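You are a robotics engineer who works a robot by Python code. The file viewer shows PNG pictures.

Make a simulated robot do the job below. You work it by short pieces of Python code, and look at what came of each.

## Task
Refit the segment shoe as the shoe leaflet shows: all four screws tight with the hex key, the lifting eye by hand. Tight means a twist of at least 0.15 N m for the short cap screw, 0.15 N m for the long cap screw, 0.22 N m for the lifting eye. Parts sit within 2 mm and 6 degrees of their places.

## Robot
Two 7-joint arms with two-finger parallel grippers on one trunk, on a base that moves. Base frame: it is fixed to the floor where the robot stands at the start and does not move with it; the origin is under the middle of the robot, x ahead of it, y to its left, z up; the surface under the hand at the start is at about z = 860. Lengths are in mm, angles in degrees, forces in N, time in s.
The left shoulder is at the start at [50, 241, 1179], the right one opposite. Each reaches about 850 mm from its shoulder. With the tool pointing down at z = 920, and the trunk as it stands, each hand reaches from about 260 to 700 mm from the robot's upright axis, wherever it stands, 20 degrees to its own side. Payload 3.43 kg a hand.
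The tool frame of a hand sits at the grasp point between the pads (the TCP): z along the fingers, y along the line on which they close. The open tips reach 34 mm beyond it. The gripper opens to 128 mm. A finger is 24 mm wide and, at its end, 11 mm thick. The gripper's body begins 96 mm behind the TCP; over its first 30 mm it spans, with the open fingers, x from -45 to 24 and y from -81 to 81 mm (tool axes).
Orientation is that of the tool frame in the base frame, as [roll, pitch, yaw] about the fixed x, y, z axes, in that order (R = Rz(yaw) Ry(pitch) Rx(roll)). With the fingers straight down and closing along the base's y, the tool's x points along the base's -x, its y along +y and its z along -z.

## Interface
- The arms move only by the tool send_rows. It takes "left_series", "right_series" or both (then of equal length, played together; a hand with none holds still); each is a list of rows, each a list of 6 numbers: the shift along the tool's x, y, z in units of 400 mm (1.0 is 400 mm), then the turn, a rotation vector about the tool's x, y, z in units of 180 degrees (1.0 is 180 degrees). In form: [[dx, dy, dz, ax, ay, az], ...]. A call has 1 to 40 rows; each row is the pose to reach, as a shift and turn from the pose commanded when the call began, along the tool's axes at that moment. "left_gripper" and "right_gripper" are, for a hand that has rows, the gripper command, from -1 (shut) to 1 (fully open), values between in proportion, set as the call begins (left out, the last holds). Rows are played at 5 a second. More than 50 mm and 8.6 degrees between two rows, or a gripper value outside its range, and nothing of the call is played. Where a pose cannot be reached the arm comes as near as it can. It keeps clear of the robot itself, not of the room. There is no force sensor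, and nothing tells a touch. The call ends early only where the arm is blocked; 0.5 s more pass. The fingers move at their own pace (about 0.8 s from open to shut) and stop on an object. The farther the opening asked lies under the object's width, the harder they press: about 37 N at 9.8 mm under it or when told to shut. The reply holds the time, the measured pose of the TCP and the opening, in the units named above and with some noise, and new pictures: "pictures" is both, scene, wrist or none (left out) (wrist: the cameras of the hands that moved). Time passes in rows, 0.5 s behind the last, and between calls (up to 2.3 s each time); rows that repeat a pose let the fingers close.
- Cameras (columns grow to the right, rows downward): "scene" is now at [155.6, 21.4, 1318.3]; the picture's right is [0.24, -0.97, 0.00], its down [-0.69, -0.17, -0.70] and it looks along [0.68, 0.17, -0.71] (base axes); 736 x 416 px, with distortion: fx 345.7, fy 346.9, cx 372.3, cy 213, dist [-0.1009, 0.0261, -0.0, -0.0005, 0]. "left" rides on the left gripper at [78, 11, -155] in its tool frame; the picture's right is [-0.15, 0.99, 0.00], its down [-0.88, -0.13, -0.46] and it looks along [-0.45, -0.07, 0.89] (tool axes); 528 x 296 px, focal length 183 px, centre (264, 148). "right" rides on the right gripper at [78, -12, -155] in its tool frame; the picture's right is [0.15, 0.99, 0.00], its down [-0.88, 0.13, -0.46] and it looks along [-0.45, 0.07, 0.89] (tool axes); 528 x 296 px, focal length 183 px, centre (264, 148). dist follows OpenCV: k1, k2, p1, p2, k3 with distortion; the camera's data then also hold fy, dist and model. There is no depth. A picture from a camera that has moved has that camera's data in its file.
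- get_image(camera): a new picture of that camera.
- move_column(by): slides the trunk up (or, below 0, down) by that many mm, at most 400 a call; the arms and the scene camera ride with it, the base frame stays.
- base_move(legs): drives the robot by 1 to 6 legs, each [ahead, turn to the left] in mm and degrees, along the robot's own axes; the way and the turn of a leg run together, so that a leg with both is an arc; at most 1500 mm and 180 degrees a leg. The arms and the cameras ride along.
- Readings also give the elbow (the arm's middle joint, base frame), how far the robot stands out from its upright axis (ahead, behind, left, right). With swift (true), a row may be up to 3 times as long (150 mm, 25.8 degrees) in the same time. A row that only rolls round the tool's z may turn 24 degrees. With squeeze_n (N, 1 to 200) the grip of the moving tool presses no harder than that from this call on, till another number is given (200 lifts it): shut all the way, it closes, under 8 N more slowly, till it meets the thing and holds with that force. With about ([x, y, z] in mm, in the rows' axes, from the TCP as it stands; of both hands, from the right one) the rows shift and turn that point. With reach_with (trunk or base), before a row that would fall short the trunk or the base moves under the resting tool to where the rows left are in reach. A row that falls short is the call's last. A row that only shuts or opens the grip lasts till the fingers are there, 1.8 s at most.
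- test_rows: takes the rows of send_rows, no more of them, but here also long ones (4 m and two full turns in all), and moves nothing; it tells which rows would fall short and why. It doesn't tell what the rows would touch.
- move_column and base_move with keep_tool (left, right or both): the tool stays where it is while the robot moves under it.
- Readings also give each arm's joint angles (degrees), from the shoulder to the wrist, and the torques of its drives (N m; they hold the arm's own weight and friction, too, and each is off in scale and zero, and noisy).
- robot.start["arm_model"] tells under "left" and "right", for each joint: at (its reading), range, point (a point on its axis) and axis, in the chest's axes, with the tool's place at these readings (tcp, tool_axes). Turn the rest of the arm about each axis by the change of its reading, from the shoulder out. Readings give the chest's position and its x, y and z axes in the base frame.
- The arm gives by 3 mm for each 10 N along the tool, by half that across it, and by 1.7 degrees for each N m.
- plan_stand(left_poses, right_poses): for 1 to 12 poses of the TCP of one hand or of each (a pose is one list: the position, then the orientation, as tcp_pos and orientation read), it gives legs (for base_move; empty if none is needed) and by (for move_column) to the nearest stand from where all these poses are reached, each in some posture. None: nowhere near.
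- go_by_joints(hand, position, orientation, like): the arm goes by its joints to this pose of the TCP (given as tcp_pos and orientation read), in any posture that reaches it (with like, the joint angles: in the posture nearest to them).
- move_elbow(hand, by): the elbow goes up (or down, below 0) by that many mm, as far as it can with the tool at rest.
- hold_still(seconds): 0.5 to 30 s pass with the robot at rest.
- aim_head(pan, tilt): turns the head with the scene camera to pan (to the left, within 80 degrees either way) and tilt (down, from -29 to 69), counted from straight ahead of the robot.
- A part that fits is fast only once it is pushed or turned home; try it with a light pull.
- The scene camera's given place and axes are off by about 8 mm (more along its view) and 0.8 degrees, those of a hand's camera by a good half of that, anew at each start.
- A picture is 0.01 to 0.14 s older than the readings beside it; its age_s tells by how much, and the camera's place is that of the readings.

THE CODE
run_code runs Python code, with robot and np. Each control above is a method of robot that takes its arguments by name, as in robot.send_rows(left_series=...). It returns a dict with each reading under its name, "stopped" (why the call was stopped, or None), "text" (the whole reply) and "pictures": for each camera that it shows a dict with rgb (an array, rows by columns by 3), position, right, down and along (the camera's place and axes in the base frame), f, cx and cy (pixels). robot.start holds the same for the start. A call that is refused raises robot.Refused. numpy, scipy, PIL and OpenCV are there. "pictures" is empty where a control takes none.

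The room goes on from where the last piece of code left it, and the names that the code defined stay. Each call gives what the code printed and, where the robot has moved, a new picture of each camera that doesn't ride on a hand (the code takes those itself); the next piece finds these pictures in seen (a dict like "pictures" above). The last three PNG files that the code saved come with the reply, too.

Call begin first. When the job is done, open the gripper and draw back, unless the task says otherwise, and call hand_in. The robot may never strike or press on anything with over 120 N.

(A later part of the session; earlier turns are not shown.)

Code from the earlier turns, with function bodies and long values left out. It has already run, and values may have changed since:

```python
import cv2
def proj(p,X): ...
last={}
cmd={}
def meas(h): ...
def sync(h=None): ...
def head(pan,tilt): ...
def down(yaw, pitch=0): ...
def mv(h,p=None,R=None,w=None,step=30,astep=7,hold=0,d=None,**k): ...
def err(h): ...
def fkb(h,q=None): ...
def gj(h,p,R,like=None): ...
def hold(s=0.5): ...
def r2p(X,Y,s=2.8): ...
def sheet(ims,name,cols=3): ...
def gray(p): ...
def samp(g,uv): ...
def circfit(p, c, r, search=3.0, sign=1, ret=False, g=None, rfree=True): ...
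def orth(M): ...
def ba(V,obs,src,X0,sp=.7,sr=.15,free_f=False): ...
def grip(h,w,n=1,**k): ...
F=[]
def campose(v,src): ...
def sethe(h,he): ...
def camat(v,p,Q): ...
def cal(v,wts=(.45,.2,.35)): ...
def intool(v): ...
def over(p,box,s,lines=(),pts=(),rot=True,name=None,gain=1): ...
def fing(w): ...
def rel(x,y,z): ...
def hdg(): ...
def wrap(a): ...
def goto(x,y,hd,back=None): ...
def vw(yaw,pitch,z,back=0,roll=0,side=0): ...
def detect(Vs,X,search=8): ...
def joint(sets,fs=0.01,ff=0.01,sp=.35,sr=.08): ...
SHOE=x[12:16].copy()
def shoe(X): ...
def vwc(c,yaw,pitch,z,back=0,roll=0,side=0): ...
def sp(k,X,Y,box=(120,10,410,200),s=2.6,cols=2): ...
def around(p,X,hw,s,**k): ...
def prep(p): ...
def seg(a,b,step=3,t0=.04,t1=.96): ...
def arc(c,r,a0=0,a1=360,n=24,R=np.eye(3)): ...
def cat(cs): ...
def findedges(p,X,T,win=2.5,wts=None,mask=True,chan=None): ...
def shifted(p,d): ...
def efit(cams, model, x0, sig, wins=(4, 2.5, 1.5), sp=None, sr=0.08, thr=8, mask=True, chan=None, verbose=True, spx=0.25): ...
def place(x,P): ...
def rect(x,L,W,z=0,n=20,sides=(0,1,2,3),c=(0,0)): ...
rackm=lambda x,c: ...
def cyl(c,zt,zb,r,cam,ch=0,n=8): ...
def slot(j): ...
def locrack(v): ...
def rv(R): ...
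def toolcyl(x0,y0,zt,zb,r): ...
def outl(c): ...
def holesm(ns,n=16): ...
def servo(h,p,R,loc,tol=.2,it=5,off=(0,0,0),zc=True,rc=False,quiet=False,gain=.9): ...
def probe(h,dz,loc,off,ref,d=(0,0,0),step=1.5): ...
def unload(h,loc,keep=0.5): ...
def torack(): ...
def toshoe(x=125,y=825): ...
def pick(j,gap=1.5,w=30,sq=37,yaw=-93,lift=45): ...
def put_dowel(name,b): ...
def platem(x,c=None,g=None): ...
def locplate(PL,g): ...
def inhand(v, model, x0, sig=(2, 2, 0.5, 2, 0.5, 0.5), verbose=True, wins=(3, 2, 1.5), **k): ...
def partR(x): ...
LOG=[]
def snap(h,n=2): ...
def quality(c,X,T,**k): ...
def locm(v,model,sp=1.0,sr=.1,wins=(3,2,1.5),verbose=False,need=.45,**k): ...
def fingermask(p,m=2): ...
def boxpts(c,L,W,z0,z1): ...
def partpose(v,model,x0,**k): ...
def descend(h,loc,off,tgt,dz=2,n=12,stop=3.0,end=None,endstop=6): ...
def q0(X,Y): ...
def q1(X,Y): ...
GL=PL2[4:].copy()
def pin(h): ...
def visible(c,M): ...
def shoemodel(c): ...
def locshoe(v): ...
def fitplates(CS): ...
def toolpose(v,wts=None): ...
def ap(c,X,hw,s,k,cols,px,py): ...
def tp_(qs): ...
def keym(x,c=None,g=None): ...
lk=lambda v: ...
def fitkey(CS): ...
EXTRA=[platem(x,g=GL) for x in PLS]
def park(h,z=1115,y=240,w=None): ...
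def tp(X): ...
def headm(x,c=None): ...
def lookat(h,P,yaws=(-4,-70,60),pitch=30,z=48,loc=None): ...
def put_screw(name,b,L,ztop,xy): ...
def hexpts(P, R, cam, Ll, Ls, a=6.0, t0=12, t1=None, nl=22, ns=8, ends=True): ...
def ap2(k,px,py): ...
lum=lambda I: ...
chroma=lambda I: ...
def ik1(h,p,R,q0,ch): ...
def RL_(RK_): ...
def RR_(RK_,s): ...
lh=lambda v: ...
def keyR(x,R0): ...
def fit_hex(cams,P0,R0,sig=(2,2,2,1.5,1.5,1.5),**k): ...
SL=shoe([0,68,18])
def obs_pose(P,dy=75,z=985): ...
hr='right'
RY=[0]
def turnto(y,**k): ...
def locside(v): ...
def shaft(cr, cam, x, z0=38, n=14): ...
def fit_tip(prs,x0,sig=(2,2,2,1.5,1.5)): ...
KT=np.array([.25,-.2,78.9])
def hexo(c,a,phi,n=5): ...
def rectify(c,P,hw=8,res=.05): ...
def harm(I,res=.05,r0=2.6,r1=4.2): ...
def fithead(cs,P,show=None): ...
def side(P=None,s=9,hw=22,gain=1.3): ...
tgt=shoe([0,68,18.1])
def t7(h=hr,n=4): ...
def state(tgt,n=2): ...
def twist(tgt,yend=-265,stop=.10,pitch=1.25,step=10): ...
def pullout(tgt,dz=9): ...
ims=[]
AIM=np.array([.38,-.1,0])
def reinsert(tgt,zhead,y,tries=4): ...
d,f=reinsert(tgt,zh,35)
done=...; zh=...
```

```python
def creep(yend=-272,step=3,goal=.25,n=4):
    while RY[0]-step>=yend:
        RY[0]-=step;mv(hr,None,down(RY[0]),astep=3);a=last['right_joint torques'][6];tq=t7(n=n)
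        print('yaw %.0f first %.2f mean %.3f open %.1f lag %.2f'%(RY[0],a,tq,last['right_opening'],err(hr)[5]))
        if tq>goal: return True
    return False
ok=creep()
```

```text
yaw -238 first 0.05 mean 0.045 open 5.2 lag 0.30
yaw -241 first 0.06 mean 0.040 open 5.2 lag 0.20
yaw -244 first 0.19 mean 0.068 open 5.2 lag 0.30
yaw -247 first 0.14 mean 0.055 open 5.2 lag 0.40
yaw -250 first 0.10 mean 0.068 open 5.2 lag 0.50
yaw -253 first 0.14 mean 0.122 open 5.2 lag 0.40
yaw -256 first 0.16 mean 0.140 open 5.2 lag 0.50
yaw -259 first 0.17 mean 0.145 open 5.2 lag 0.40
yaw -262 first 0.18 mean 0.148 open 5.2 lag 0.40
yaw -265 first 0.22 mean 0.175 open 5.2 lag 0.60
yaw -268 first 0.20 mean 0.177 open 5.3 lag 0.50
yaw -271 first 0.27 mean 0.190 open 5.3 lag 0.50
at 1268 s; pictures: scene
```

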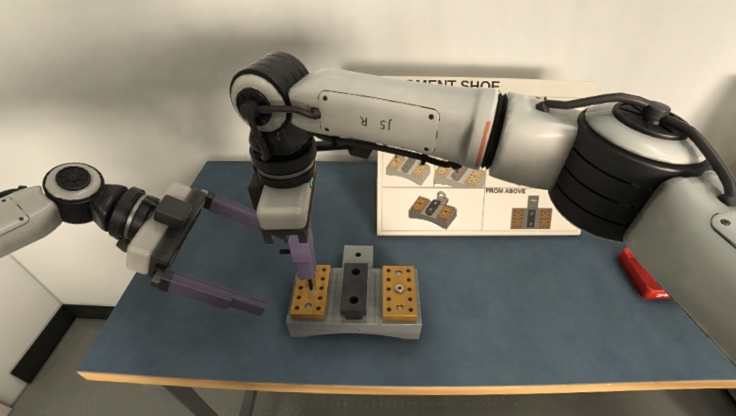

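```python
def relax(n=8,step=2,lim=.02):
    for i in range(n):
        RY[0]+=step;mv(hr,None,down(RY[0]),astep=3);tq=t7(n=3);print('back yaw %.0f tq %.3f open %.1f'%(RY[0],tq,last['right_opening']))
        if tq<lim: break
relax(lim=-.02)
state(tgt)
im,cl=side(tgt+[0,0,60],s=7,hw=50);im.save('a.png')
```

```text
back yaw -269 tq 0.007 open 5.2
back yaw -267 tq -0.047 open 5.2
yaw  -267 q7  156.3 tq7 -0.02 tip [ 0.18 -0.04 -9.35] true-cmd [-1.67 -0.8   4.87] rot [-0.03  0.24  0.05] open 5.2
at 1273 s; pictures: scene, a.png
```

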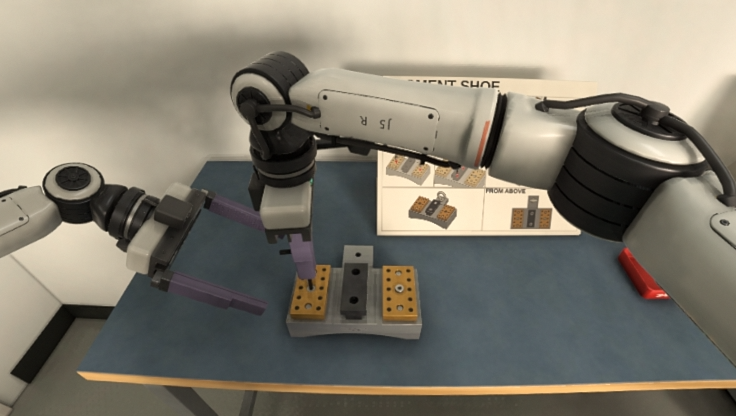

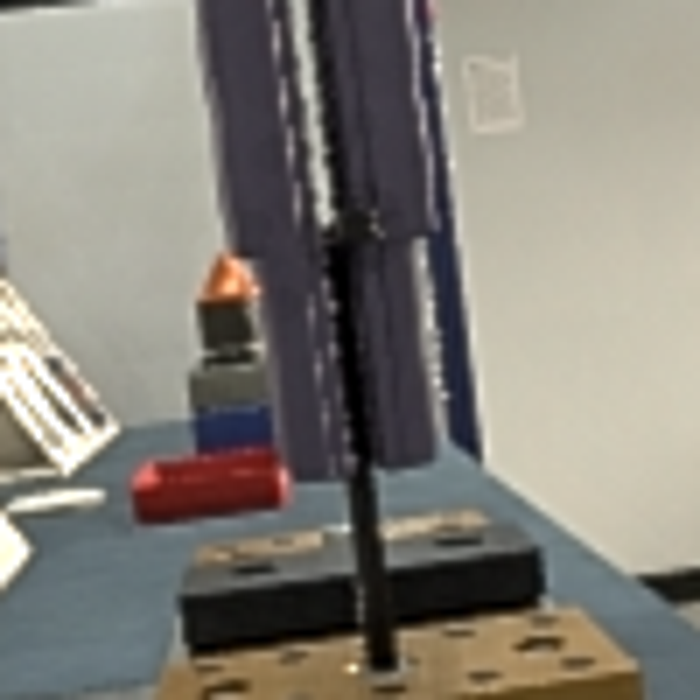

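```python
turnto(-265,astep=3); zh=13.05-18.1
pullout(tgt); d,f=reinsert(tgt,zh,35)
if d<-3.5: ok=creep(yend=-20,goal=.29)
```

```text
hover [ 0.22 -0.27  1.54] -> tip [ 0.4  -0.08 -4.49] push 1.8 b0 3.1
yaw 32 first -0.02 mean 0.002 open 5.2 lag 0.10
yaw 29 first 0.25 mean 0.208 open 5.2 lag 0.50
yaw 26 first 0.23 mean 0.200 open 5.3 lag 0.60
yaw 23 first 0.29 mean 0.245 open 5.3 lag 0.60
yaw 20 first 0.29 mean 0.265 open 5.3 lag 0.70
yaw 17 first 0.27 mean 0.225 open 5.3 lag 0.50
yaw 14 first 0.30 mean 0.220 open 5.3 lag 0.70
yaw 11 first 0.40 mean 0.275 open 5.2 lag 0.80
yaw 8 first 0.35 mean 0.295 open 5.2 lag 0.90
at 1314 s; pictures: scene
```

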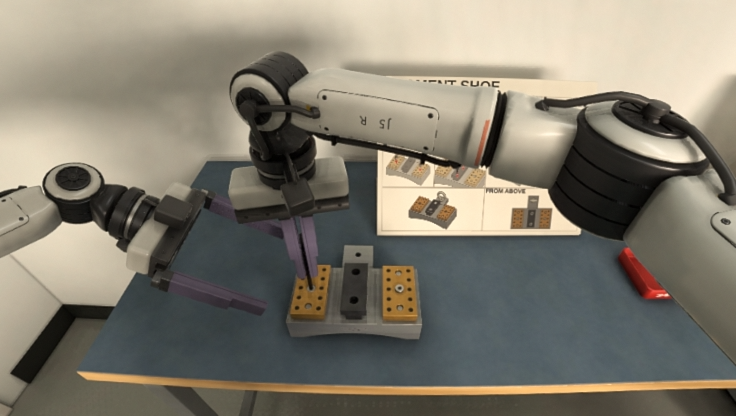

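```python
relax(lim=-.01,n=4); turnto(RY[0]+2,astep=3); pullout(tgt); mv(hr,d=[0,0,25],step=6)
tgt=shoe([0,-68,18.1]); zh=0
turnto(8); mv(hr,tgt+[0,0,KT[2]+22],step=15); hold(.5)
c=servo(hr,tgt+[0,0,20],down(8),locshoe,off=KT,tol=.8,it=2,gain=.8)
mv(hr,d=[0,0,-16],step=4)
mv('left',*obs_pose(SL,dy=20,z=1000),step=12)
d,f=reinsert(tgt,zh,8,tries=2)
side(tgt+[0,0,0],s=14,hw=18)[0].save('a.png')
```

```text
back yaw 10 tq 0.083 open 5.1
back yaw 12 tq -0.067 open 5.4
  servo e [ 1.68  0.8  -4.72] rot [-0.14 -0.14 -0.12] true-cmd [-1.27 -0.76  2.72]
  servo e [ 0.14  0.3  -0.35] rot [-0.17 -0.1  -0.11] true-cmd [-1.13 -0.93  2.12]
 hover [0.1  0.06 2.06] -> tip [ 0.34  0.28 -5.19] push 1.8 b0 2.7
at 1341 s; pictures: scene, a.png
```

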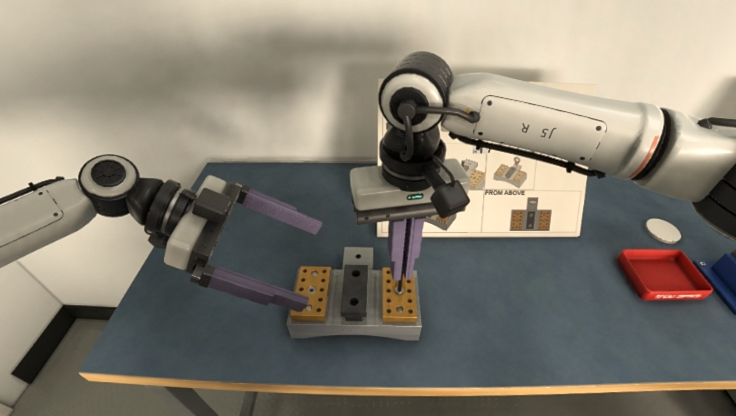

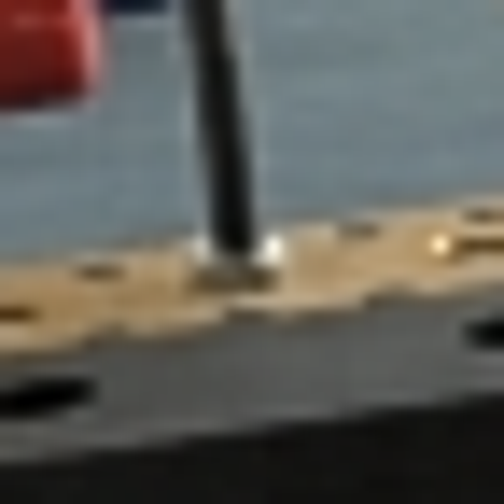

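```python
def rundown(tgt,zh,n=6):
    ims=[];done=False
    for s_ in range(n):
        y0=RY[0];done=twist(tgt);zh-=1.25*(y0-RY[0])/360;print('sunk by',round(zh,2))
        if done: break
        pullout(tgt);ims.append(side(tgt+[0,0,0],s=12,hw=16)[0])
        d,f=reinsert(tgt,zh,35)
        if d>-3.5: print('not seated');break
    ims.append(side(tgt+[0,0,0],s=12,hw=16)[0]);sheet(ims,'a.png',3);return done,zh
done,zh=rundown(tgt,0.)
```

```text
torque [-0.03, -0.01, 0.0, -0.08, -0.05, 0.03, -0.02, -0.04, -0.04, -0.01, 0.01, 0.01, -0.05, 0.02, 0.01, 0.0, 0.01, -0.01, -0.02, -0.07, -0.09, -0.11, 0.02, -0.06, -0.01, -0.06, 0.0, -0.08]
yaw  -265 q7  153.7 tq7 -0.02 tip [ 0.44  0.58 -6.49] true-cmd [-1.8   0.19  4.23] rot [ 0.19 -0.08  0.24] open 5.4
sunk by -0.95
 hover [0.26 0.04 1.67] -> tip [ 0.35  0.2  -1.4 ] push 2.1 b0 2.4
 hover [0.13 0.05 1.15] -> tip [ 0.23  0.03 -1.27] push 2.8 b0 2.1
 hover [ 0.16 -0.01  1.86] -> tip [ 0.27  0.07 -1.28] push 2.1 b0 2.4
 hover [0.3  0.1  1.68] -> tip [ 0.97  0.64 -6.04] push 2.7 b0 2.3
torque [-0.01, 0.0, -0.06, 0.02, -0.07, -0.07, -0.07, 0.02, -0.02, -0.03, 0.0, -0.04, 0.04, -0.05, -0.08, -0.02, -0.03, 0.0, 0.0, -0.04, 0.01, -0.03, 0.04, 0.02, -0.02, 0.04, 0.03, -0.07, -0.06, -0.02]
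yaw  -265 q7  153.4 tq7 -0.05 tip [ 0.24  0.57 -7.35] true-cmd [-1.42  0.53  5.62] rot [0.44 0.01 0.28] open 5.4
sunk by -1.99
 hover [ 0.12 -0.36  1.39] -> tip [ 0.13 -0.24 -0.99] push 2.8 b0 3.4
 hover [ 0.37 -0.17  1.26] -> tip [ 0.36 -0.07 -1.15] push 2.8 b0 3.1
 hover [ 0.86 -0.08  1.54] -> tip [ 0.89  0.69 -5.83] push 1.7 b0 3.2
torque [0.01, -0.01, -0.08, -0.02, 0.03, 0.0, 0.01, -0.01, -0.04, 0.03, 0.01, 0.03, 0.04, 0.01, -0.05, -0.02, -0.05, 0.05, -0.16, 0.0, 0.01, -0.01, -0.05, 0.01, -0.04, -0.02, -0.01, -0.05, 0.0, -0.07]
yaw  -265 q7  153.6 tq7 -0.03 tip [ 0.47  0.61 -8.46] true-cmd [-2.14  0.47  5.32] rot [ 0.22 -0.11 -0.03] open 5.4
sunk by -3.03
 hover [ 0.45 -0.42  1.23] -> tip [ 0.5  -0.45 -1.04] push 1.6 b0 4.3
 hover [0.15 0.08 1.41] -> tip [ 0.25  0.14 -1.22] push 2.6 b0 4.2
 hover [-0.01  0.17  1.32] -> tip [ 0.07  0.26 -1.23] push 2.6 b0 4.0
 hover [ 0.3  -0.2   1.27] -> tip [ 0.37 -0.05 -1.18] push 2.8 b0 4.2
not seated
at 1524 s; pictures: scene, a.png
```

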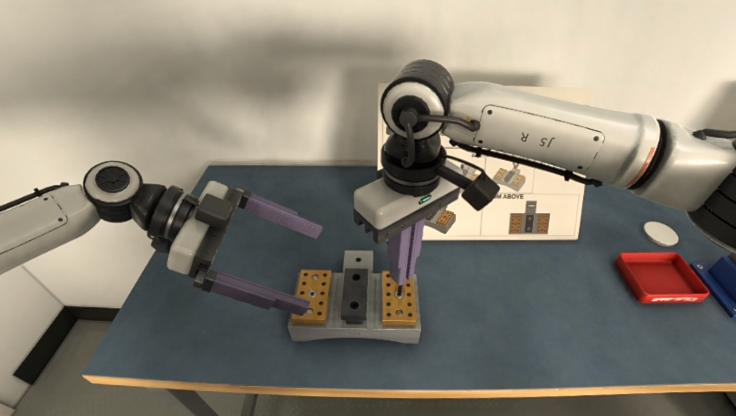

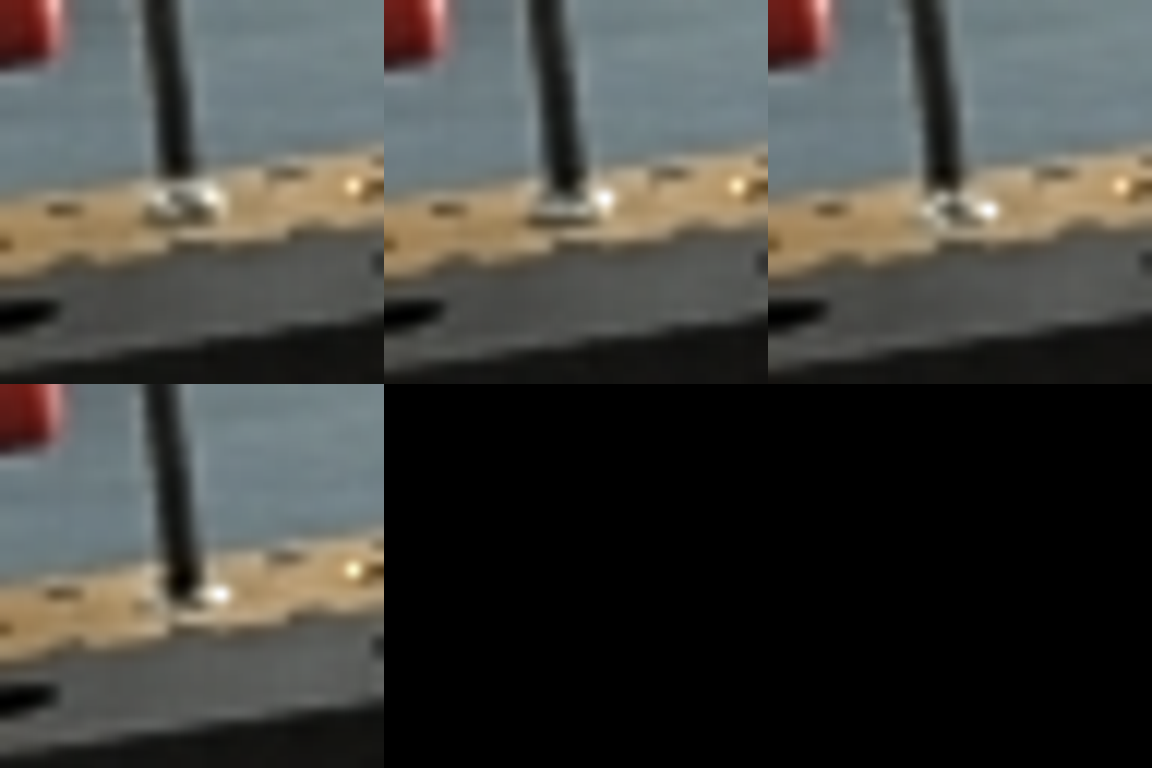

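```python
AIM=np.array([.93,.66,-1.0])
mv(hr,d=[0.4,0.6,4.3],step=2)
d,f=reinsert(tgt,zh,35)
if d<-3.5: done,zh=rundown(tgt,zh)
```

```text
hover [1.17 0.46 0.24] -> tip [ 0.87  0.67 -5.74] push 1.8 b0 4.4
torque [-0.11, -0.01, 0.02, -0.04, 0.03, -0.04, -0.07, 0.0, -0.05, -0.07, -0.04, -0.05, -0.05, 0.02, -0.02, -0.04, 0.06, -0.02, -0.03, 0.04, -0.02, -0.02, -0.02, -0.02, 0.0, 0.02, -0.16, -0.05, -0.1, -0.04]
yaw  -265 q7  152.7 tq7 -0.08 tip [ 0.5   0.7  -9.62] true-cmd [-2.17  0.    6.4 ] rot [0.34 0.06 0.33] open 5.4
sunk by -4.07
 hover [1.26 0.75 1.05] -> tip [ 0.88  0.75 -6.02] push 2.0 b0 5.9
torque [-0.03, -0.09, 0.0, -0.04, 0.0, -0.05, -0.03, 0.06, 0.0, -0.01, 0.01, -0.04, -0.04, 0.02, -0.06, -0.01, -0.02, -0.01, -0.02, 0.02, 0.02, 0.02, 0.01, 0.04, 0.04, 0.08, 0.12, 0.2]
yaw  -245 q7  132.7 tq7  0.04 tip [  0.31   0.67 -10.22] true-cmd [-2.38  0.34  8.73] rot [ 0.18 -0.06  0.48] open 5.4
sunk by -5.05
at 1608 s; pictures: scene, a.png
```

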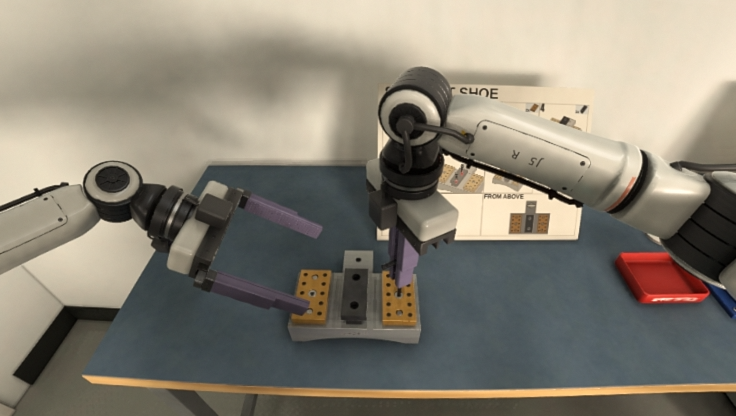

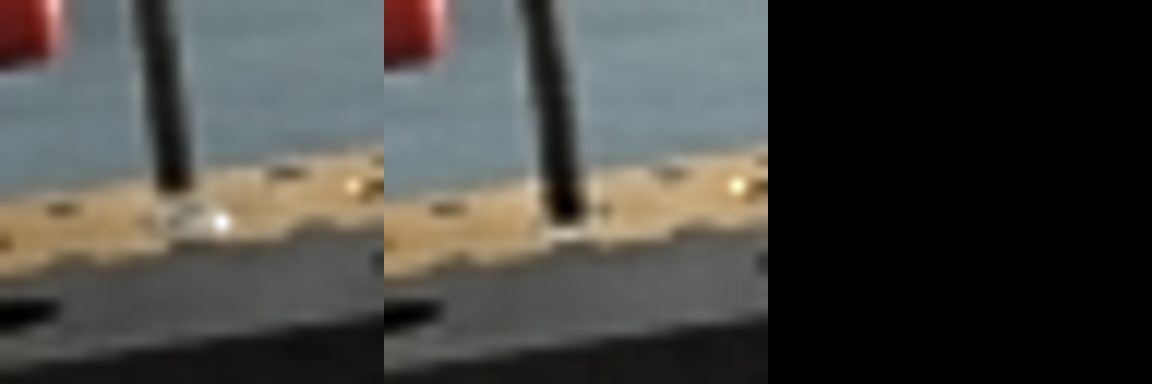

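```python
def finish(tgt,zh,goal=.28):
    ok=creep(yend=-273,goal=goal)
    if not ok:
        y=RY[0];turnto(y+6,astep=2);pullout(tgt);d,f=reinsert(tgt,zh,y+306)
        assert d<-3.5
        ok=creep(yend=-30,goal=goal)
    return ok
ok=finish(tgt,zh);print(ok)
```

```text
yaw -248 first 0.21 mean 0.107 open 5.4 lag 0.20
yaw -251 first 0.17 mean 0.130 open 5.4 lag 0.40
yaw -254 first 0.16 mean 0.140 open 5.4 lag 0.60
yaw -257 first 0.27 mean 0.158 open 5.4 lag 0.40
yaw -260 first 0.16 mean 0.143 open 5.4 lag 0.60
yaw -263 first 0.27 mean 0.182 open 5.5 lag 0.60
yaw -266 first 0.26 mean 0.180 open 5.5 lag 0.40
yaw -269 first 0.23 mean 0.200 open 5.5 lag 0.20
yaw -272 first 0.28 mean 0.205 open 5.5 lag 0.60
 hover [0.65 1.18 0.87] -> tip [ 0.59  0.38 -1.18] push 1.9 b0 6.5
 hover [0.56 0.78 0.41] -> tip [ 0.52  0.8  -1.38] push 2.1 b0 6.1
 hover [0.45 0.74 0.59] -> tip [ 1.13  1.05 -5.95] push 2.6 b0 6.2
yaw 31 first -0.03 mean -0.015 open 5.4 lag 0.40
yaw 28 first 0.29 mean 0.227 open 5.5 lag 0.70
yaw 25 first 0.27 mean 0.227 open 5.5 lag 0.70
yaw 22 first 0.28 mean 0.258 open 5.5 lag 0.80
yaw 19 first 0.33 mean 0.232 open 5.5 lag 0.80
yaw 16 first 0.34 mean 0.260 open 5.7 lag 0.60
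yaw 13 first 0.40 mean 0.297 open 5.7 lag 0.70
True
at 1693 s; pictures: scene
```

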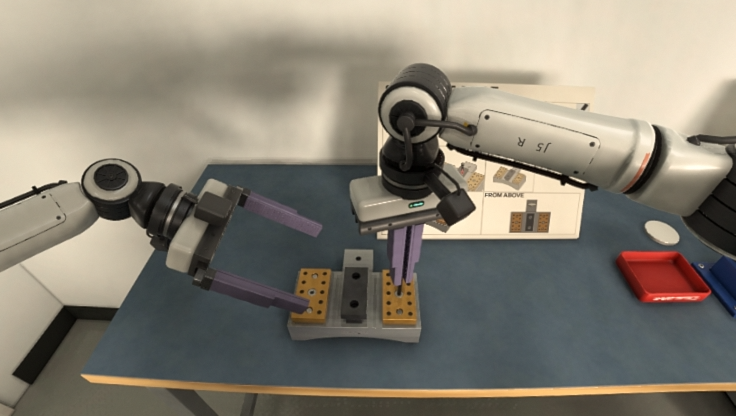

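```python
relax(lim=-.01,n=4); turnto(RY[0]+2,astep=3); pullout(tgt); mv(hr,d=[0,0,40],step=8); turnto(0)
sync(hr); mv(hr,rel(380,-260,1125),down(hdg(),5),step=20); print(last['right_opening'])
h='left'; mv(h,d=[0,40,40]); sync(h); mv(h,*vwc(SHOE,-60,15,1010,0),step=20)
CS=[]
for a in [(-60,10,995,0),(-4,20,995,-10),(55,10,995,0),(-4,0,1000,0)]:
    mv(h,*vwc(SHOE,*a));hold(.8)
    E_=EXTRA;EXTRA=[];CS.append(locshoe(snap(h,3)));EXTRA=E_;print(CS[-1]['q'],CS[-1]['tp']-toolpose(CS[-1])[0])
PLS=fitplates(CS);KEYS=fitkey(CS)
for s_ in(1,-1): fithead(CS,shoe([0,68*s_,13]))
over(CS[1],(110,0,420,170),4.5,name='a.png')
```

```text
back yaw 15 tq 0.063 open 5.6
back yaw 17 tq -0.037 open 5.3
5.3
(75, 75) [-0.13 -3.58 -1.46]
(68, 69) [ 3.2  -2.23 -0.72]
(76, 79) [ 4.59  1.18 -2.12]
(67, 69) [ 2.33 -2.36 -2.47]
plate in shoe [ 0.58 67.73 12.73] -0.0
plate in shoe [  0.67 -68.01  13.59] -0.05
key in shoe [ 0.21 -0.35 22.12] -0.08
head in shoe [ 0.05 67.72 12.68] [3.31 5.98] corner angle [(np.float64(-2.8), np.float64(1.15)), (np.float64(19.7), np.float64(2.57)), (np.float64(25.0), np.float64(0.8)), (np.float64(13.2), np.float64(0.43)), (np.float64(14.0), np.float64(0.99))]
head in shoe [ -0.09 -68.57  12.63] [3.32 5.83] corner angle [(np.float64(-23.5), np.float64(1.44)), (np.float64(13.1), np.float64(1.0)), (np.float64(-14.3), np.float64(0.57)), (np.float64(-1.1), np.float64(1.57)), (np.float64(-2.4), np.float64(0.36))]
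at 1718 s; pictures: scene, a.png
```

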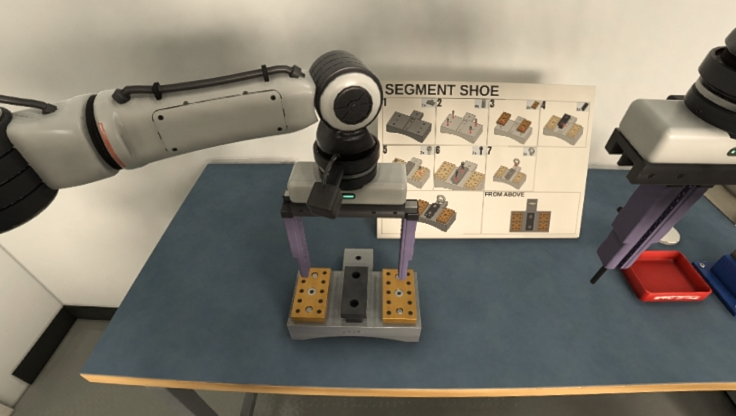

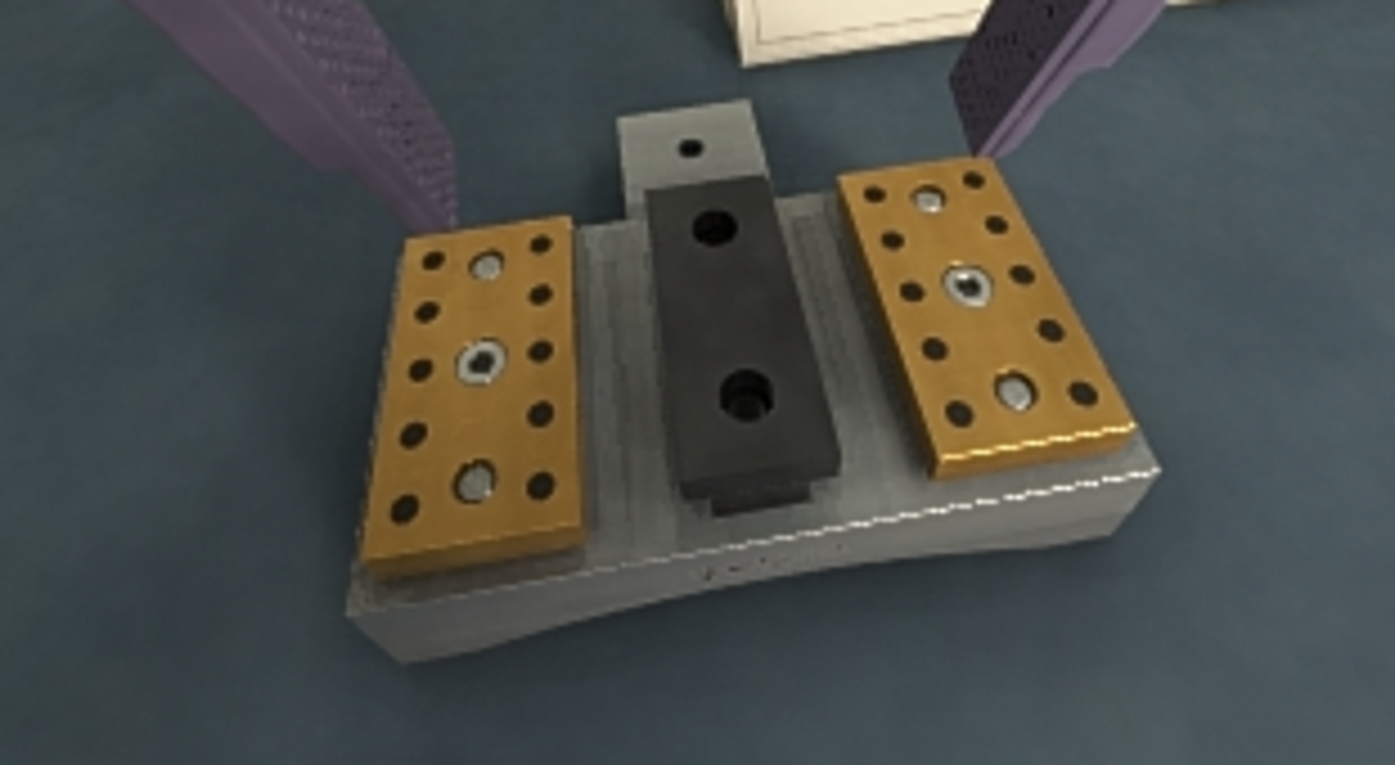

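```python
def bodyshift(a,b):
    out=[]
    for box in[(120,185,200,225),(300,180,400,215),(225,260,300,295)]:
        g=[gray(x).astype('float32')[box[1]:box[3],box[0]:box[2]] for x in(a,b)]
        W=np.eye(2,3,dtype='float32')
        try: cc,W=cv2.findTransformECC(g[0],g[1],W,cv2.MOTION_TRANSLATION);out.append((W[:,2].round(2).tolist(),round(cc,2)))
        except Exception as e: out.append(None)
    return out
Ls=[q for q in LOG if q.get('hand')=='left' and q['open']>120]
print(len(LOG),len(Ls))
for q in Ls[::max(1,len(Ls)//25)]+Ls[-4:]: print(q['t'],bodyshift(F[0],q))
sheet([over(intool(q),(100,100,430,296),4.4,lines=fing(q['open']),gain=1.4) for q in (F[0],Ls[-1])],'a.png',1)
```

```text
400 42
742.9 [([-0.49000000953674316, 1.0700000524520874], 0.79), ([1.7899999618530273, -0.09000000357627869], 0.9), ([-0.029999999329447746, 0.029999999329447746], 0.98)]
745.8 [([0.5, 0.05000000074505806], 0.87), ([0.17000000178813934, -0.3499999940395355], 0.9), ([-0.03999999910593033, 0.029999999329447746], 0.99)]
750.5 [([-4.349999904632568, 2.6600000858306885], 0.63), ([-2.0199999809265137, -1.0], 0.55), ([-0.03999999910593033, 0.03999999910593033], 0.98)]
1002.4 [([-2.369999885559082, 1.2699999809265137], 0.76), ([0.5899999737739563, 0.23000000417232513], 0.88), ([0.05999999865889549, 0.0], 0.99)]
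1004.8 [([-2.3499999046325684, 1.2699999809265137], 0.77), ([0.6100000143051147, 0.25999999046325684], 0.88), ([0.05999999865889549, 0.0], 0.99)]
1007.4 [([-2.359999895095825, 1.2699999809265137], 0.76), ([0.6100000143051147, 0.25], 0.88), ([0.05999999865889549, 0.0], 0.99)]
1009.5 [([-2.359999895095825, 1.2799999713897705], 0.77), ([0.6000000238418579, 0.23999999463558197], 0.88), ([0.05999999865889549, 0.0], 0.99)]
1010.9 [([-2.3399999141693115, 1.2799999713897705], 0.77), ([0.6000000238418579, 0.25], 0.88), ([0.03999999910593033, 0.0], 0.99)]
1013.2 [([-2.3399999141693115, 1.2699999809265137], 0.76), ([0.5899999737739563, 0.23999999463558197], 0.88), ([0.05999999865889549, 0.0], 0.99)]
1015.6 [([-2.3399999141693115, 1.2699999809265137], 0.77), ([0.5899999737739563, 0.23999999463558197], 0.88), ([0.03999999910593033, 0.0], 0.99)]
1018.1 [([-2.369999885559082, 1.2899999618530273], 0.76), ([0.5699999928474426, 0.23000000417232513], 0.88), ([0.05999999865889549, 0.0], 0.99)]
1019.8 [([-2.3499999046325684, 1.2599999904632568], 0.76), ([0.6100000143051147, 0.25], 0.88), ([0.05999999865889549, 0.0], 0.99)]
1026.5 [([-2.319999933242798, 1.2699999809265137], 0.76), ([0.6000000238418579, 0.23999999463558197], 0.88), ([0.03999999910593033, 0.0], 0.99)]
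1027.4 [([-2.2699999809265137, 1.2300000190734863], 0.77), ([0.6000000238418579, 0.23000000417232513], 0.88), ([0.05999999865889549, 0.0], 0.99)]
1028.4 [([-2.240000009536743, 1.25], 0.77), ([0.6000000238418579, 0.23999999463558197], 0.88), ([0.05999999865889549, 0.0], 0.99)]
1029.4 [([-2.3399999141693115, 1.2599999904632568], 0.76), ([0.5899999737739563, 0.23999999463558197], 0.88), ([0.05999999865889549, 0.0], 0.99)]
1030.4 [([-2.3399999141693115, 1.2599999904632568], 0.76), ([0.6100000143051147, 0.25], 0.88), ([0.05999999865889549, 0.0], 0.99)]
1031.3 [([-2.309999942779541, 1.2599999904632568], 0.77), ([0.5899999737739563, 0.23999999463558197], 0.88), ([0.05999999865889549, 0.0], 0.99)]
1036.6 [([-2.2300000190734863, 1.25], 0.77), ([0.6100000143051147, 0.25], 0.89), ([0.029999999329447746, 0.0], 0.99)]
1038.7 [([-2.259999990463257, 1.25], 0.77), ([0.6200000047683716, 0.27000001072883606], 0.89), ([0.03999999910593033, 0.0], 0.99)]
1041.0 [([-2.190000057220459, 1.2699999809265137], 0.76), ([0.6700000166893005, 0.23999999463558197], 0.89), ([0.029999999329447746, 0.0], 0.99)]
1043.3 [([-2.240000009536743, 1.2899999618530273], 0.76), ([0.6499999761581421, 0.23999999463558197], 0.89), ([0.03999999910593033, 0.0], 0.99)]
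1045.7 [([-2.2899999618530273, 1.2999999523162842], 0.76), ([0.6499999761581421, 0.20999999344348907], 0.89), ([0.05999999865889549, 0.029999999329447746], 0.99)]
1047.8 [([-2.190000057220459, 1.2799999713897705], 0.76), ([0.6499999761581421, 0.23000000417232513], 0.89), ([0.05999999865889549, 0.0], 0.99)]
1057.0 [([-2.240000009536743, 1.2899999618530273], 0.76), ([0.6299999952316284, 0.2199999988079071], 0.89), ([0.05999999865889549, 0.0], 0.99)]
1101.8 [([-2.2100000381469727, 1.3300000429153442], 0.76), ([0.6899999976158142, 0.23999999463558197], 0.88), ([0.05999999865889549, 0.0], 0.99)]
1145.2 [([-2.3299999237060547, 1.5199999809265137], 0.75), ([0.7300000190734863, 0.2199999988079071], 0.88), ([0.05999999865889549, 0.0], 0.99)]
1188.3 [([-2.430000066757202, 1.7400000095367432], 0.75), ([0.7300000190734863, 0.2199999988079071], 0.88), ([0.05999999865889549, 0.0], 0.99)]
1205.0 [([-2.4200000762939453, 1.7200000286102295], 0.75), ([0.7200000286102295, 0.25], 0.88), ([0.05999999865889549, 0.0], 0.99)]
1236.8 [([-2.450000047683716, 1.7999999523162842], 0.76), ([0.7200000286102295, 0.23000000417232513], 0.89), ([0.05999999865889549, 0.029999999329447746], 0.99)]
1272.6 [([-2.450000047683716, 1.809999942779541], 0.77), ([0.7300000190734863, 0.23999999463558197], 0.88), ([0.029999999329447746, 0.0], 0.99)]
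1341.1 [([-0.9200000166893005, 0.6399999856948853], 0.85), ([1.059999942779541, 0.20000000298023224], 0.88), ([0.05999999865889549, -0.0], 0.98)]
1364.3 [([-0.9200000166893005, 0.6800000071525574], 0.85), ([1.0700000524520874, 0.18000000715255737], 0.88), ([0.05000000074505806, 0.029999999329447746], 0.98)]
1422.5 [([-0.8600000143051147, 0.6899999976158142], 0.84), ([1.0800000429153442, 0.1899999976158142], 0.88), ([0.05999999865889549, 0.0], 0.98)]
1481.7 [([-0.75, 0.5299999713897705], 0.84), ([1.100000023841858, 0.20000000298023224], 0.88), ([0.05999999865889549, 0.0], 0.98)]
1524.1 [([-0.7300000190734863, 0.5299999713897705], 0.84), ([1.2999999523162842, 0.12999999523162842], 0.87), ([0.05999999865889549, 0.029999999329447746], 0.98)]
1564.8 [([-0.7300000190734863, 0.5], 0.85), ([1.1100000143051147, 0.1899999976158142], 0.88), ([0.05999999865889549, 0.029999999329447746], 0.98)]
1607.6 [([-0.699999988079071, 0.5], 0.85), ([1.1100000143051147, 0.14000000059604645], 0.88), ([0.05999999865889549, 0.029999999329447746], 0.99)]
1709.1 [([0.23000000417232513, 0.05999999865889549], 0.87), ([0.44999998807907104, -0.36000001430511475], 0.9), ([-0.03999999910593033, 0.029999999329447746], 0.99)]
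1712.2 [([-0.09000000357627869, 0.6700000166893005], 0.75), ([1.409999966621399, 0.15000000596046448], 0.81), ([-0.09000000357627869, 0.09000000357627869], 0.95)]
1715.2 [None, ([-14.180000305175781, -9.100000381469727], 0.32), ([-0.20000000298023224, 0.10000000149011612], 0.92)]
1718.1 [([-0.23999999463558197, 0.9800000190734863], 0.53), ([1.590000033378601, 0.5400000214576721], 0.77), ([-0.03999999910593033, 0.05000000074505806], 0.98)]
1709.1 [([0.23000000417232513, 0.05999999865889549], 0.87), ([0.44999998807907104, -0.36000001430511475], 0.9), ([-0.03999999910593033, 0.029999999329447746], 0.99)]
1712.2 [([-0.09000000357627869, 0.6700000166893005], 0.75), ([1.409999966621399, 0.15000000596046448], 0.81), ([-0.09000000357627869, 0.09000000357627869], 0.95)]
1715.2 [None, ([-14.180000305175781, -9.100000381469727], 0.32), ([-0.20000000298023224, 0.10000000149011612], 0.92)]
1718.1 [([-0.23999999463558197, 0.9800000190734863], 0.53), ([1.590000033378601, 0.5400000214576721], 0.77), ([-0.03999999910593033, 0.05000000074505806], 0.98)]
at 1718 s; pictures: a.png
```

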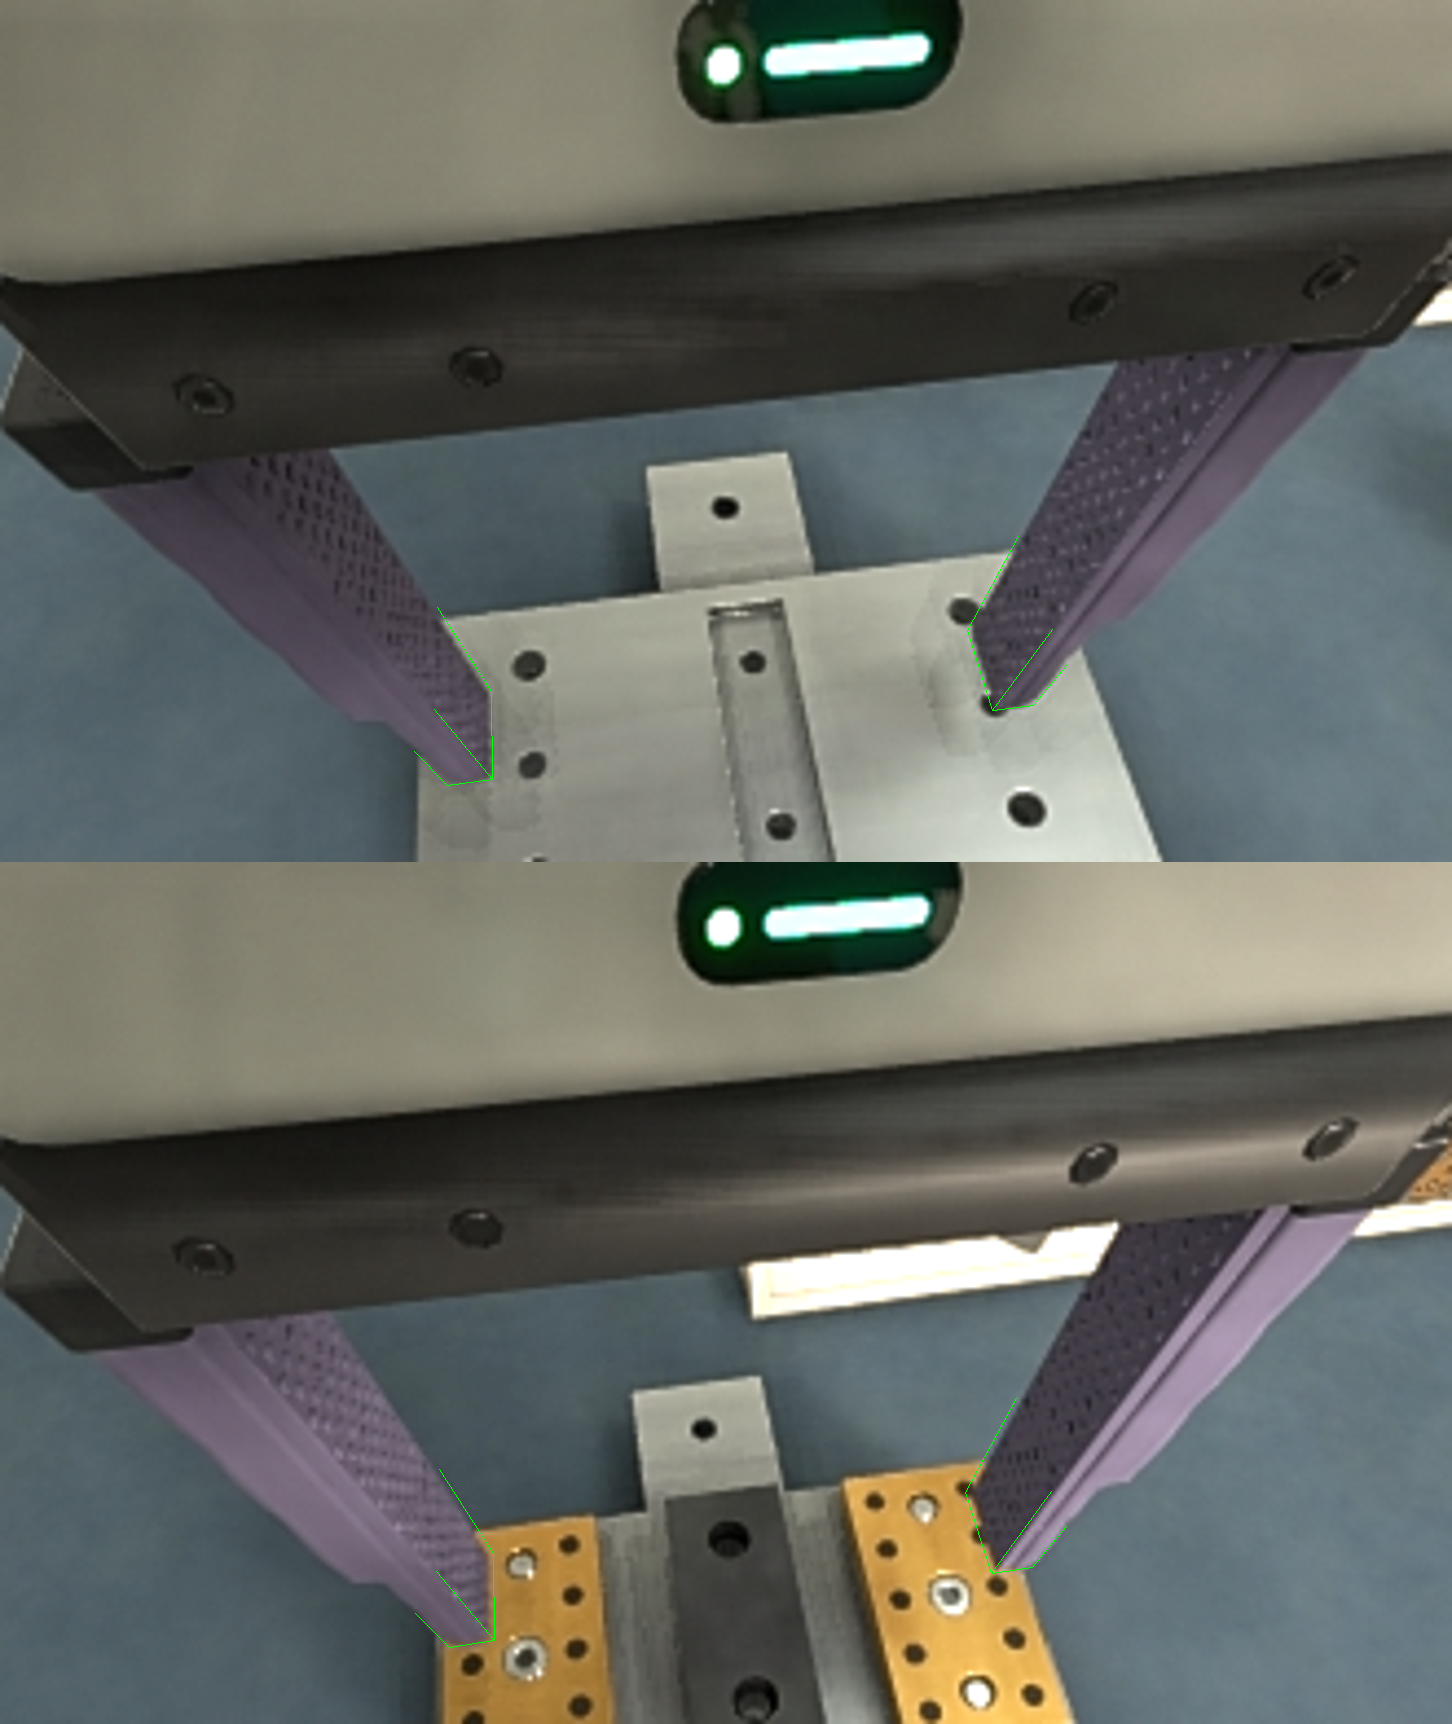

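```python
mv(h,*vwc(SHOE,0,10,1060,30),w=40)
torack(); b,c=pick(7,gap=1.2,w=32,lift=50); assert 10.5<last['left_opening']<12.5
toshoe()
mv(h,rel(450,40,1110),down(hdg(),0)); hold(.5); head(5,40); s=snap('scene',4)
p,R=meas(h); u,v=proj(s,tp([0,0,45]))
over(s,(u-35,v-35,u+35,v+35),12,pts=[tp([[12,5.6,34],[12,-5.6,34],[12,16.6,34],[12,-16.6,34]]),tp([[0,0,b[2]+k] for k in(-8,0,20,25,30,35)])],rot=False,name='b.png',gain=1.5)
```

```text
legs [[0.0, -91.3], [709.7, 0.0]]
base [81.3, 107.5, -93.9] t 1729.1
  servo e [ 1.37  0.45 -0.9 ] rot [ 0.24  0.11 -0.19] true-cmd [-1.37 -0.45  0.9 ]
  servo e [ 0.41  0.44 -0.92] rot [ 0.22  0.12 -0.2 ] true-cmd [-1.38 -0.75  1.55]
  servo e [-0.73 -0.57  0.04] rot [ 0.2   0.1  -0.19] true-cmd [-0.52 -0.05  1.24]
  servo e [-0.67 -0.07 -0.1 ] rot [ 0.24  0.1  -0.18] true-cmd [-0.58 -0.55  1.38]
  servo e [-0.74 -0.08 -0.25] rot [ 0.27  0.11 -0.18] true-cmd [-0.17 -0.51  1.53]
  servo e [ 0.11 -0.21 -0.33] rot [ 0.3   0.01 -0.14] true-cmd [-0.66 -0.34  1.61]
opening 11.2 rack face in tool [-0.07  0.26 35.55]
opening 11.2
legs [[0.0, 0.4], [-719.2, 0.0], [0.0, 90.1]]
base [124.3, 822.3, -2.8] t 1755.5
at 1760 s; pictures: scene, a.png, b.png
```

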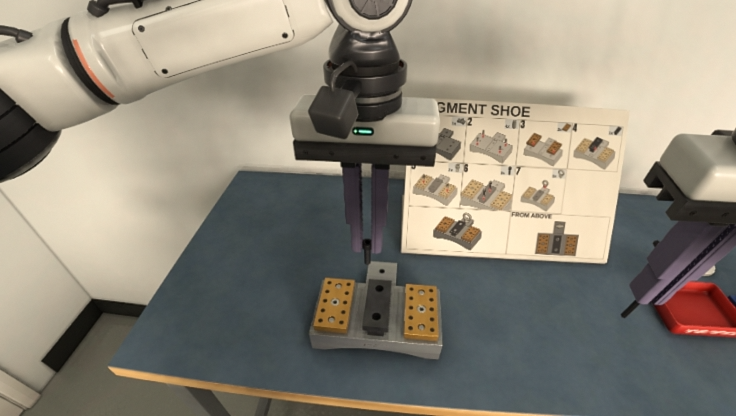

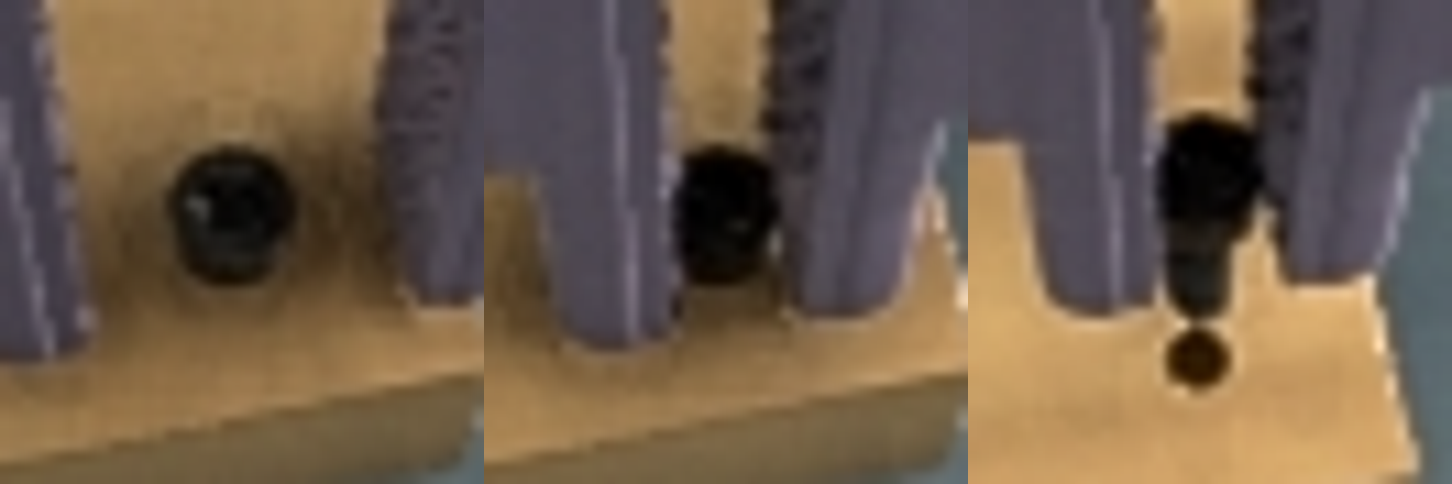

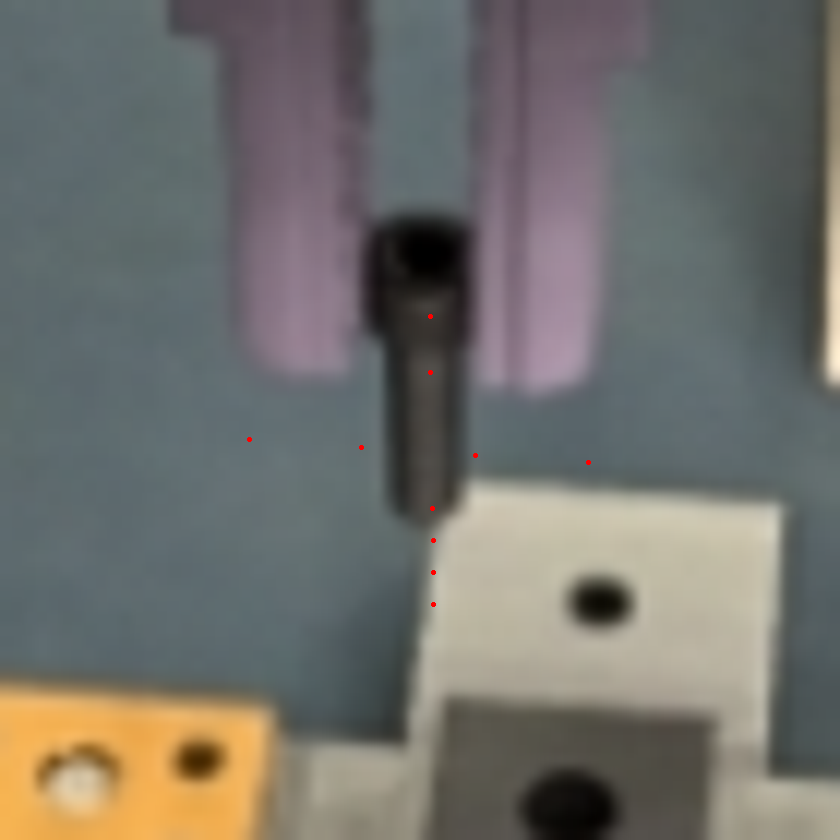

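```python
def platem2(x,g):
    L,W,px,py,pr,dr,cr=g
    return cat([rect(x,L,W,n=14)]+[arc(place(x,[i*px,s*py,0]),pr,n=8) for i in range(-2,3) for s in(1,-1)]+[arc(place(x,[s*32,0,0]),dr,n=12) for s in(1,-1)])
# joint fit of both plates and the camera poses against the shoe's outline
def bothp(x): return [np.r_[shoe([x[0],68+x[1],14]),SHOE[3]+x[2]],np.r_[shoe([x[3],-68+x[4],14]),SHOE[3]+x[5]]]
E_=EXTRA;EXTRA=[]
for c_ in CS: c_['M']=shoemodel(c_)
EXTRA=E_
x,_=efit(CS,lambda x,c:cat([c['M']]+[platem2(p_,GL) for p_ in bothp(x)]),np.zeros(6),[1]*6,sp=1.0,wins=(2,1.5))
PLS=bothp(x);EXTRA=[platem2(p_,GL) for p_ in PLS]
c=put_screw('KF',b,30,23,(26,0))
```

```text
fit [ 0.11 -0.23  0.02  0.47  0.27 -0.13] sd [0.06 0.05 0.05 0.05 0.05 0.05] n 1479 rms px 0.22
  servo e [-2.35  1.2   0.9 ] rot [-0.14  0.18  0.07] true-cmd [ 2.08 -1.36 -0.9 ]
  servo e [-0.36  0.2   1.2 ] rot [-0.15  0.16  0.04] true-cmd [ 1.75 -1.2  -1.84]
  servo e [ 0.7   0.23 -0.34] rot [-0.16  0.25  0.03] true-cmd [ 0.84 -1.39 -1.14]
(325, 343)
  servo e [ 1.2  -0.2   0.04] rot [-0.12  0.14  0.07] true-cmd [ 0.46 -0.91 -1.51]
  servo e [ 1.14 -0.13 -0.16] rot [-0.13  0.14  0.07] true-cmd [-0.01 -0.91 -1.31]
  servo e [ 0.21 -0.15 -0.01] rot [-0.1   0.12  0.09] true-cmd [ 0.43 -0.79 -1.47]
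  tip-ref [-0.21  0.11 21.46] true-cmd [ 0.36 -0.81 -1.01] meas-cmd [ 0.38 -1.71 -0.08] rot [ 0.08 -0.18 -0.08] open 11.2 tq [14.33, -0.27, 5.43, 0.45]
  tip-ref [-0.23 -0.02 19.9 ] true-cmd [ 0.41 -0.91 -0.58] meas-cmd [-0.12 -2.11 -0.98] rot [ 0.06 -0.11 -0.08] open 11.2 tq [14.22, -0.33, 5.5, 0.37]
  tip-ref [-0.25 -0.12 17.7 ] true-cmd [ 0.38 -1.07 -0.78] meas-cmd [-0.12 -1.81 -0.48] rot [ 0.11 -0.12 -0.08] open 11.2 tq [14.37, 0.21, 5.34, 0.44]
  tip-ref [-0.16 -0.11 15.51] true-cmd [ 0.46 -1.04 -0.96] meas-cmd [-0.32 -0.91  0.02] rot [ 0.09 -0.13 -0.08] open 11.2 tq [14.18, 0.02, 5.39, 0.63]
  tip-ref [-0.14 -0.17 14.08] true-cmd [ 0.5  -1.07 -0.39] meas-cmd [ 0.48 -1.51 -0.58] rot [ 0.06 -0.12 -0.07] open 11.2 tq [14.18, -0.36, 5.47, 0.54]
  tip-ref [-0.08  0.15 11.14] true-cmd [ 0.53 -0.73 -1.34] meas-cmd [ 0.38 -1.61 -1.38] rot [ 0.05 -0.14 -0.09] open 11.2 tq [14.21, -0.02, 5.49, 0.49]
  tip-ref [-0.    0.07  9.59] true-cmd [ 0.59 -0.87 -0.89] meas-cmd [-0.92 -0.41 -1.68] rot [ 0.1  -0.15 -0.09] open 11.2 tq [14.21, -0.27, 5.52, 0.54]
  tip-ref [-0.08  0.06  7.42] true-cmd [ 0.51 -0.86 -1.06] meas-cmd [ 1.58 -1.21 -1.18] rot [ 0.08 -0.16 -0.11] open 11.2 tq [14.44, 0.38, 5.41, 0.46]
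  tip-ref [-0.03  0.16  5.18] true-cmd [ 0.57 -0.74 -1.3 ] meas-cmd [-0.42 -1.71 -0.68] rot [ 0.06 -0.15 -0.08] open 11.2 tq [14.46, 0.24, 5.26, 0.41]
  tip-ref [0.   0.19 3.66] true-cmd [ 0.65 -0.73 -0.82] meas-cmd [-0.92 -2.31 -0.68] rot [ 0.08 -0.11 -0.08] open 11.2 tq [14.14, -0.22, 5.48, 0.7]
  tip-ref [-0.11  0.11  1.36] true-cmd [ 0.55 -0.74 -1.12] meas-cmd [ 0.58 -0.91 -1.28] rot [ 0.02 -0.09 -0.1 ] open 11.2 tq [14.49, 0.26, 5.46, 0.6]
  tip-ref [-0.01  0.12 -0.11] true-cmd [ 0.58 -0.79 -0.58] meas-cmd [-0.32 -1.31  0.42] rot [ 0.07 -0.16 -0.1 ] open 11.2 tq [14.19, -0.48, 5.33, 0.55]
  tip-ref [-0.11  0.13 -2.35] true-cmd [ 0.53 -0.71 -0.82] meas-cmd [-0.92 -0.91  0.12] rot [ 0.01 -0.11 -0.09] open 11.2 tq [14.17, 0.07, 5.57, 0.54]
tip at -2.3493066618127614 wanted -2.745103376747565
at 1784 s; pictures: scene, b.png
```

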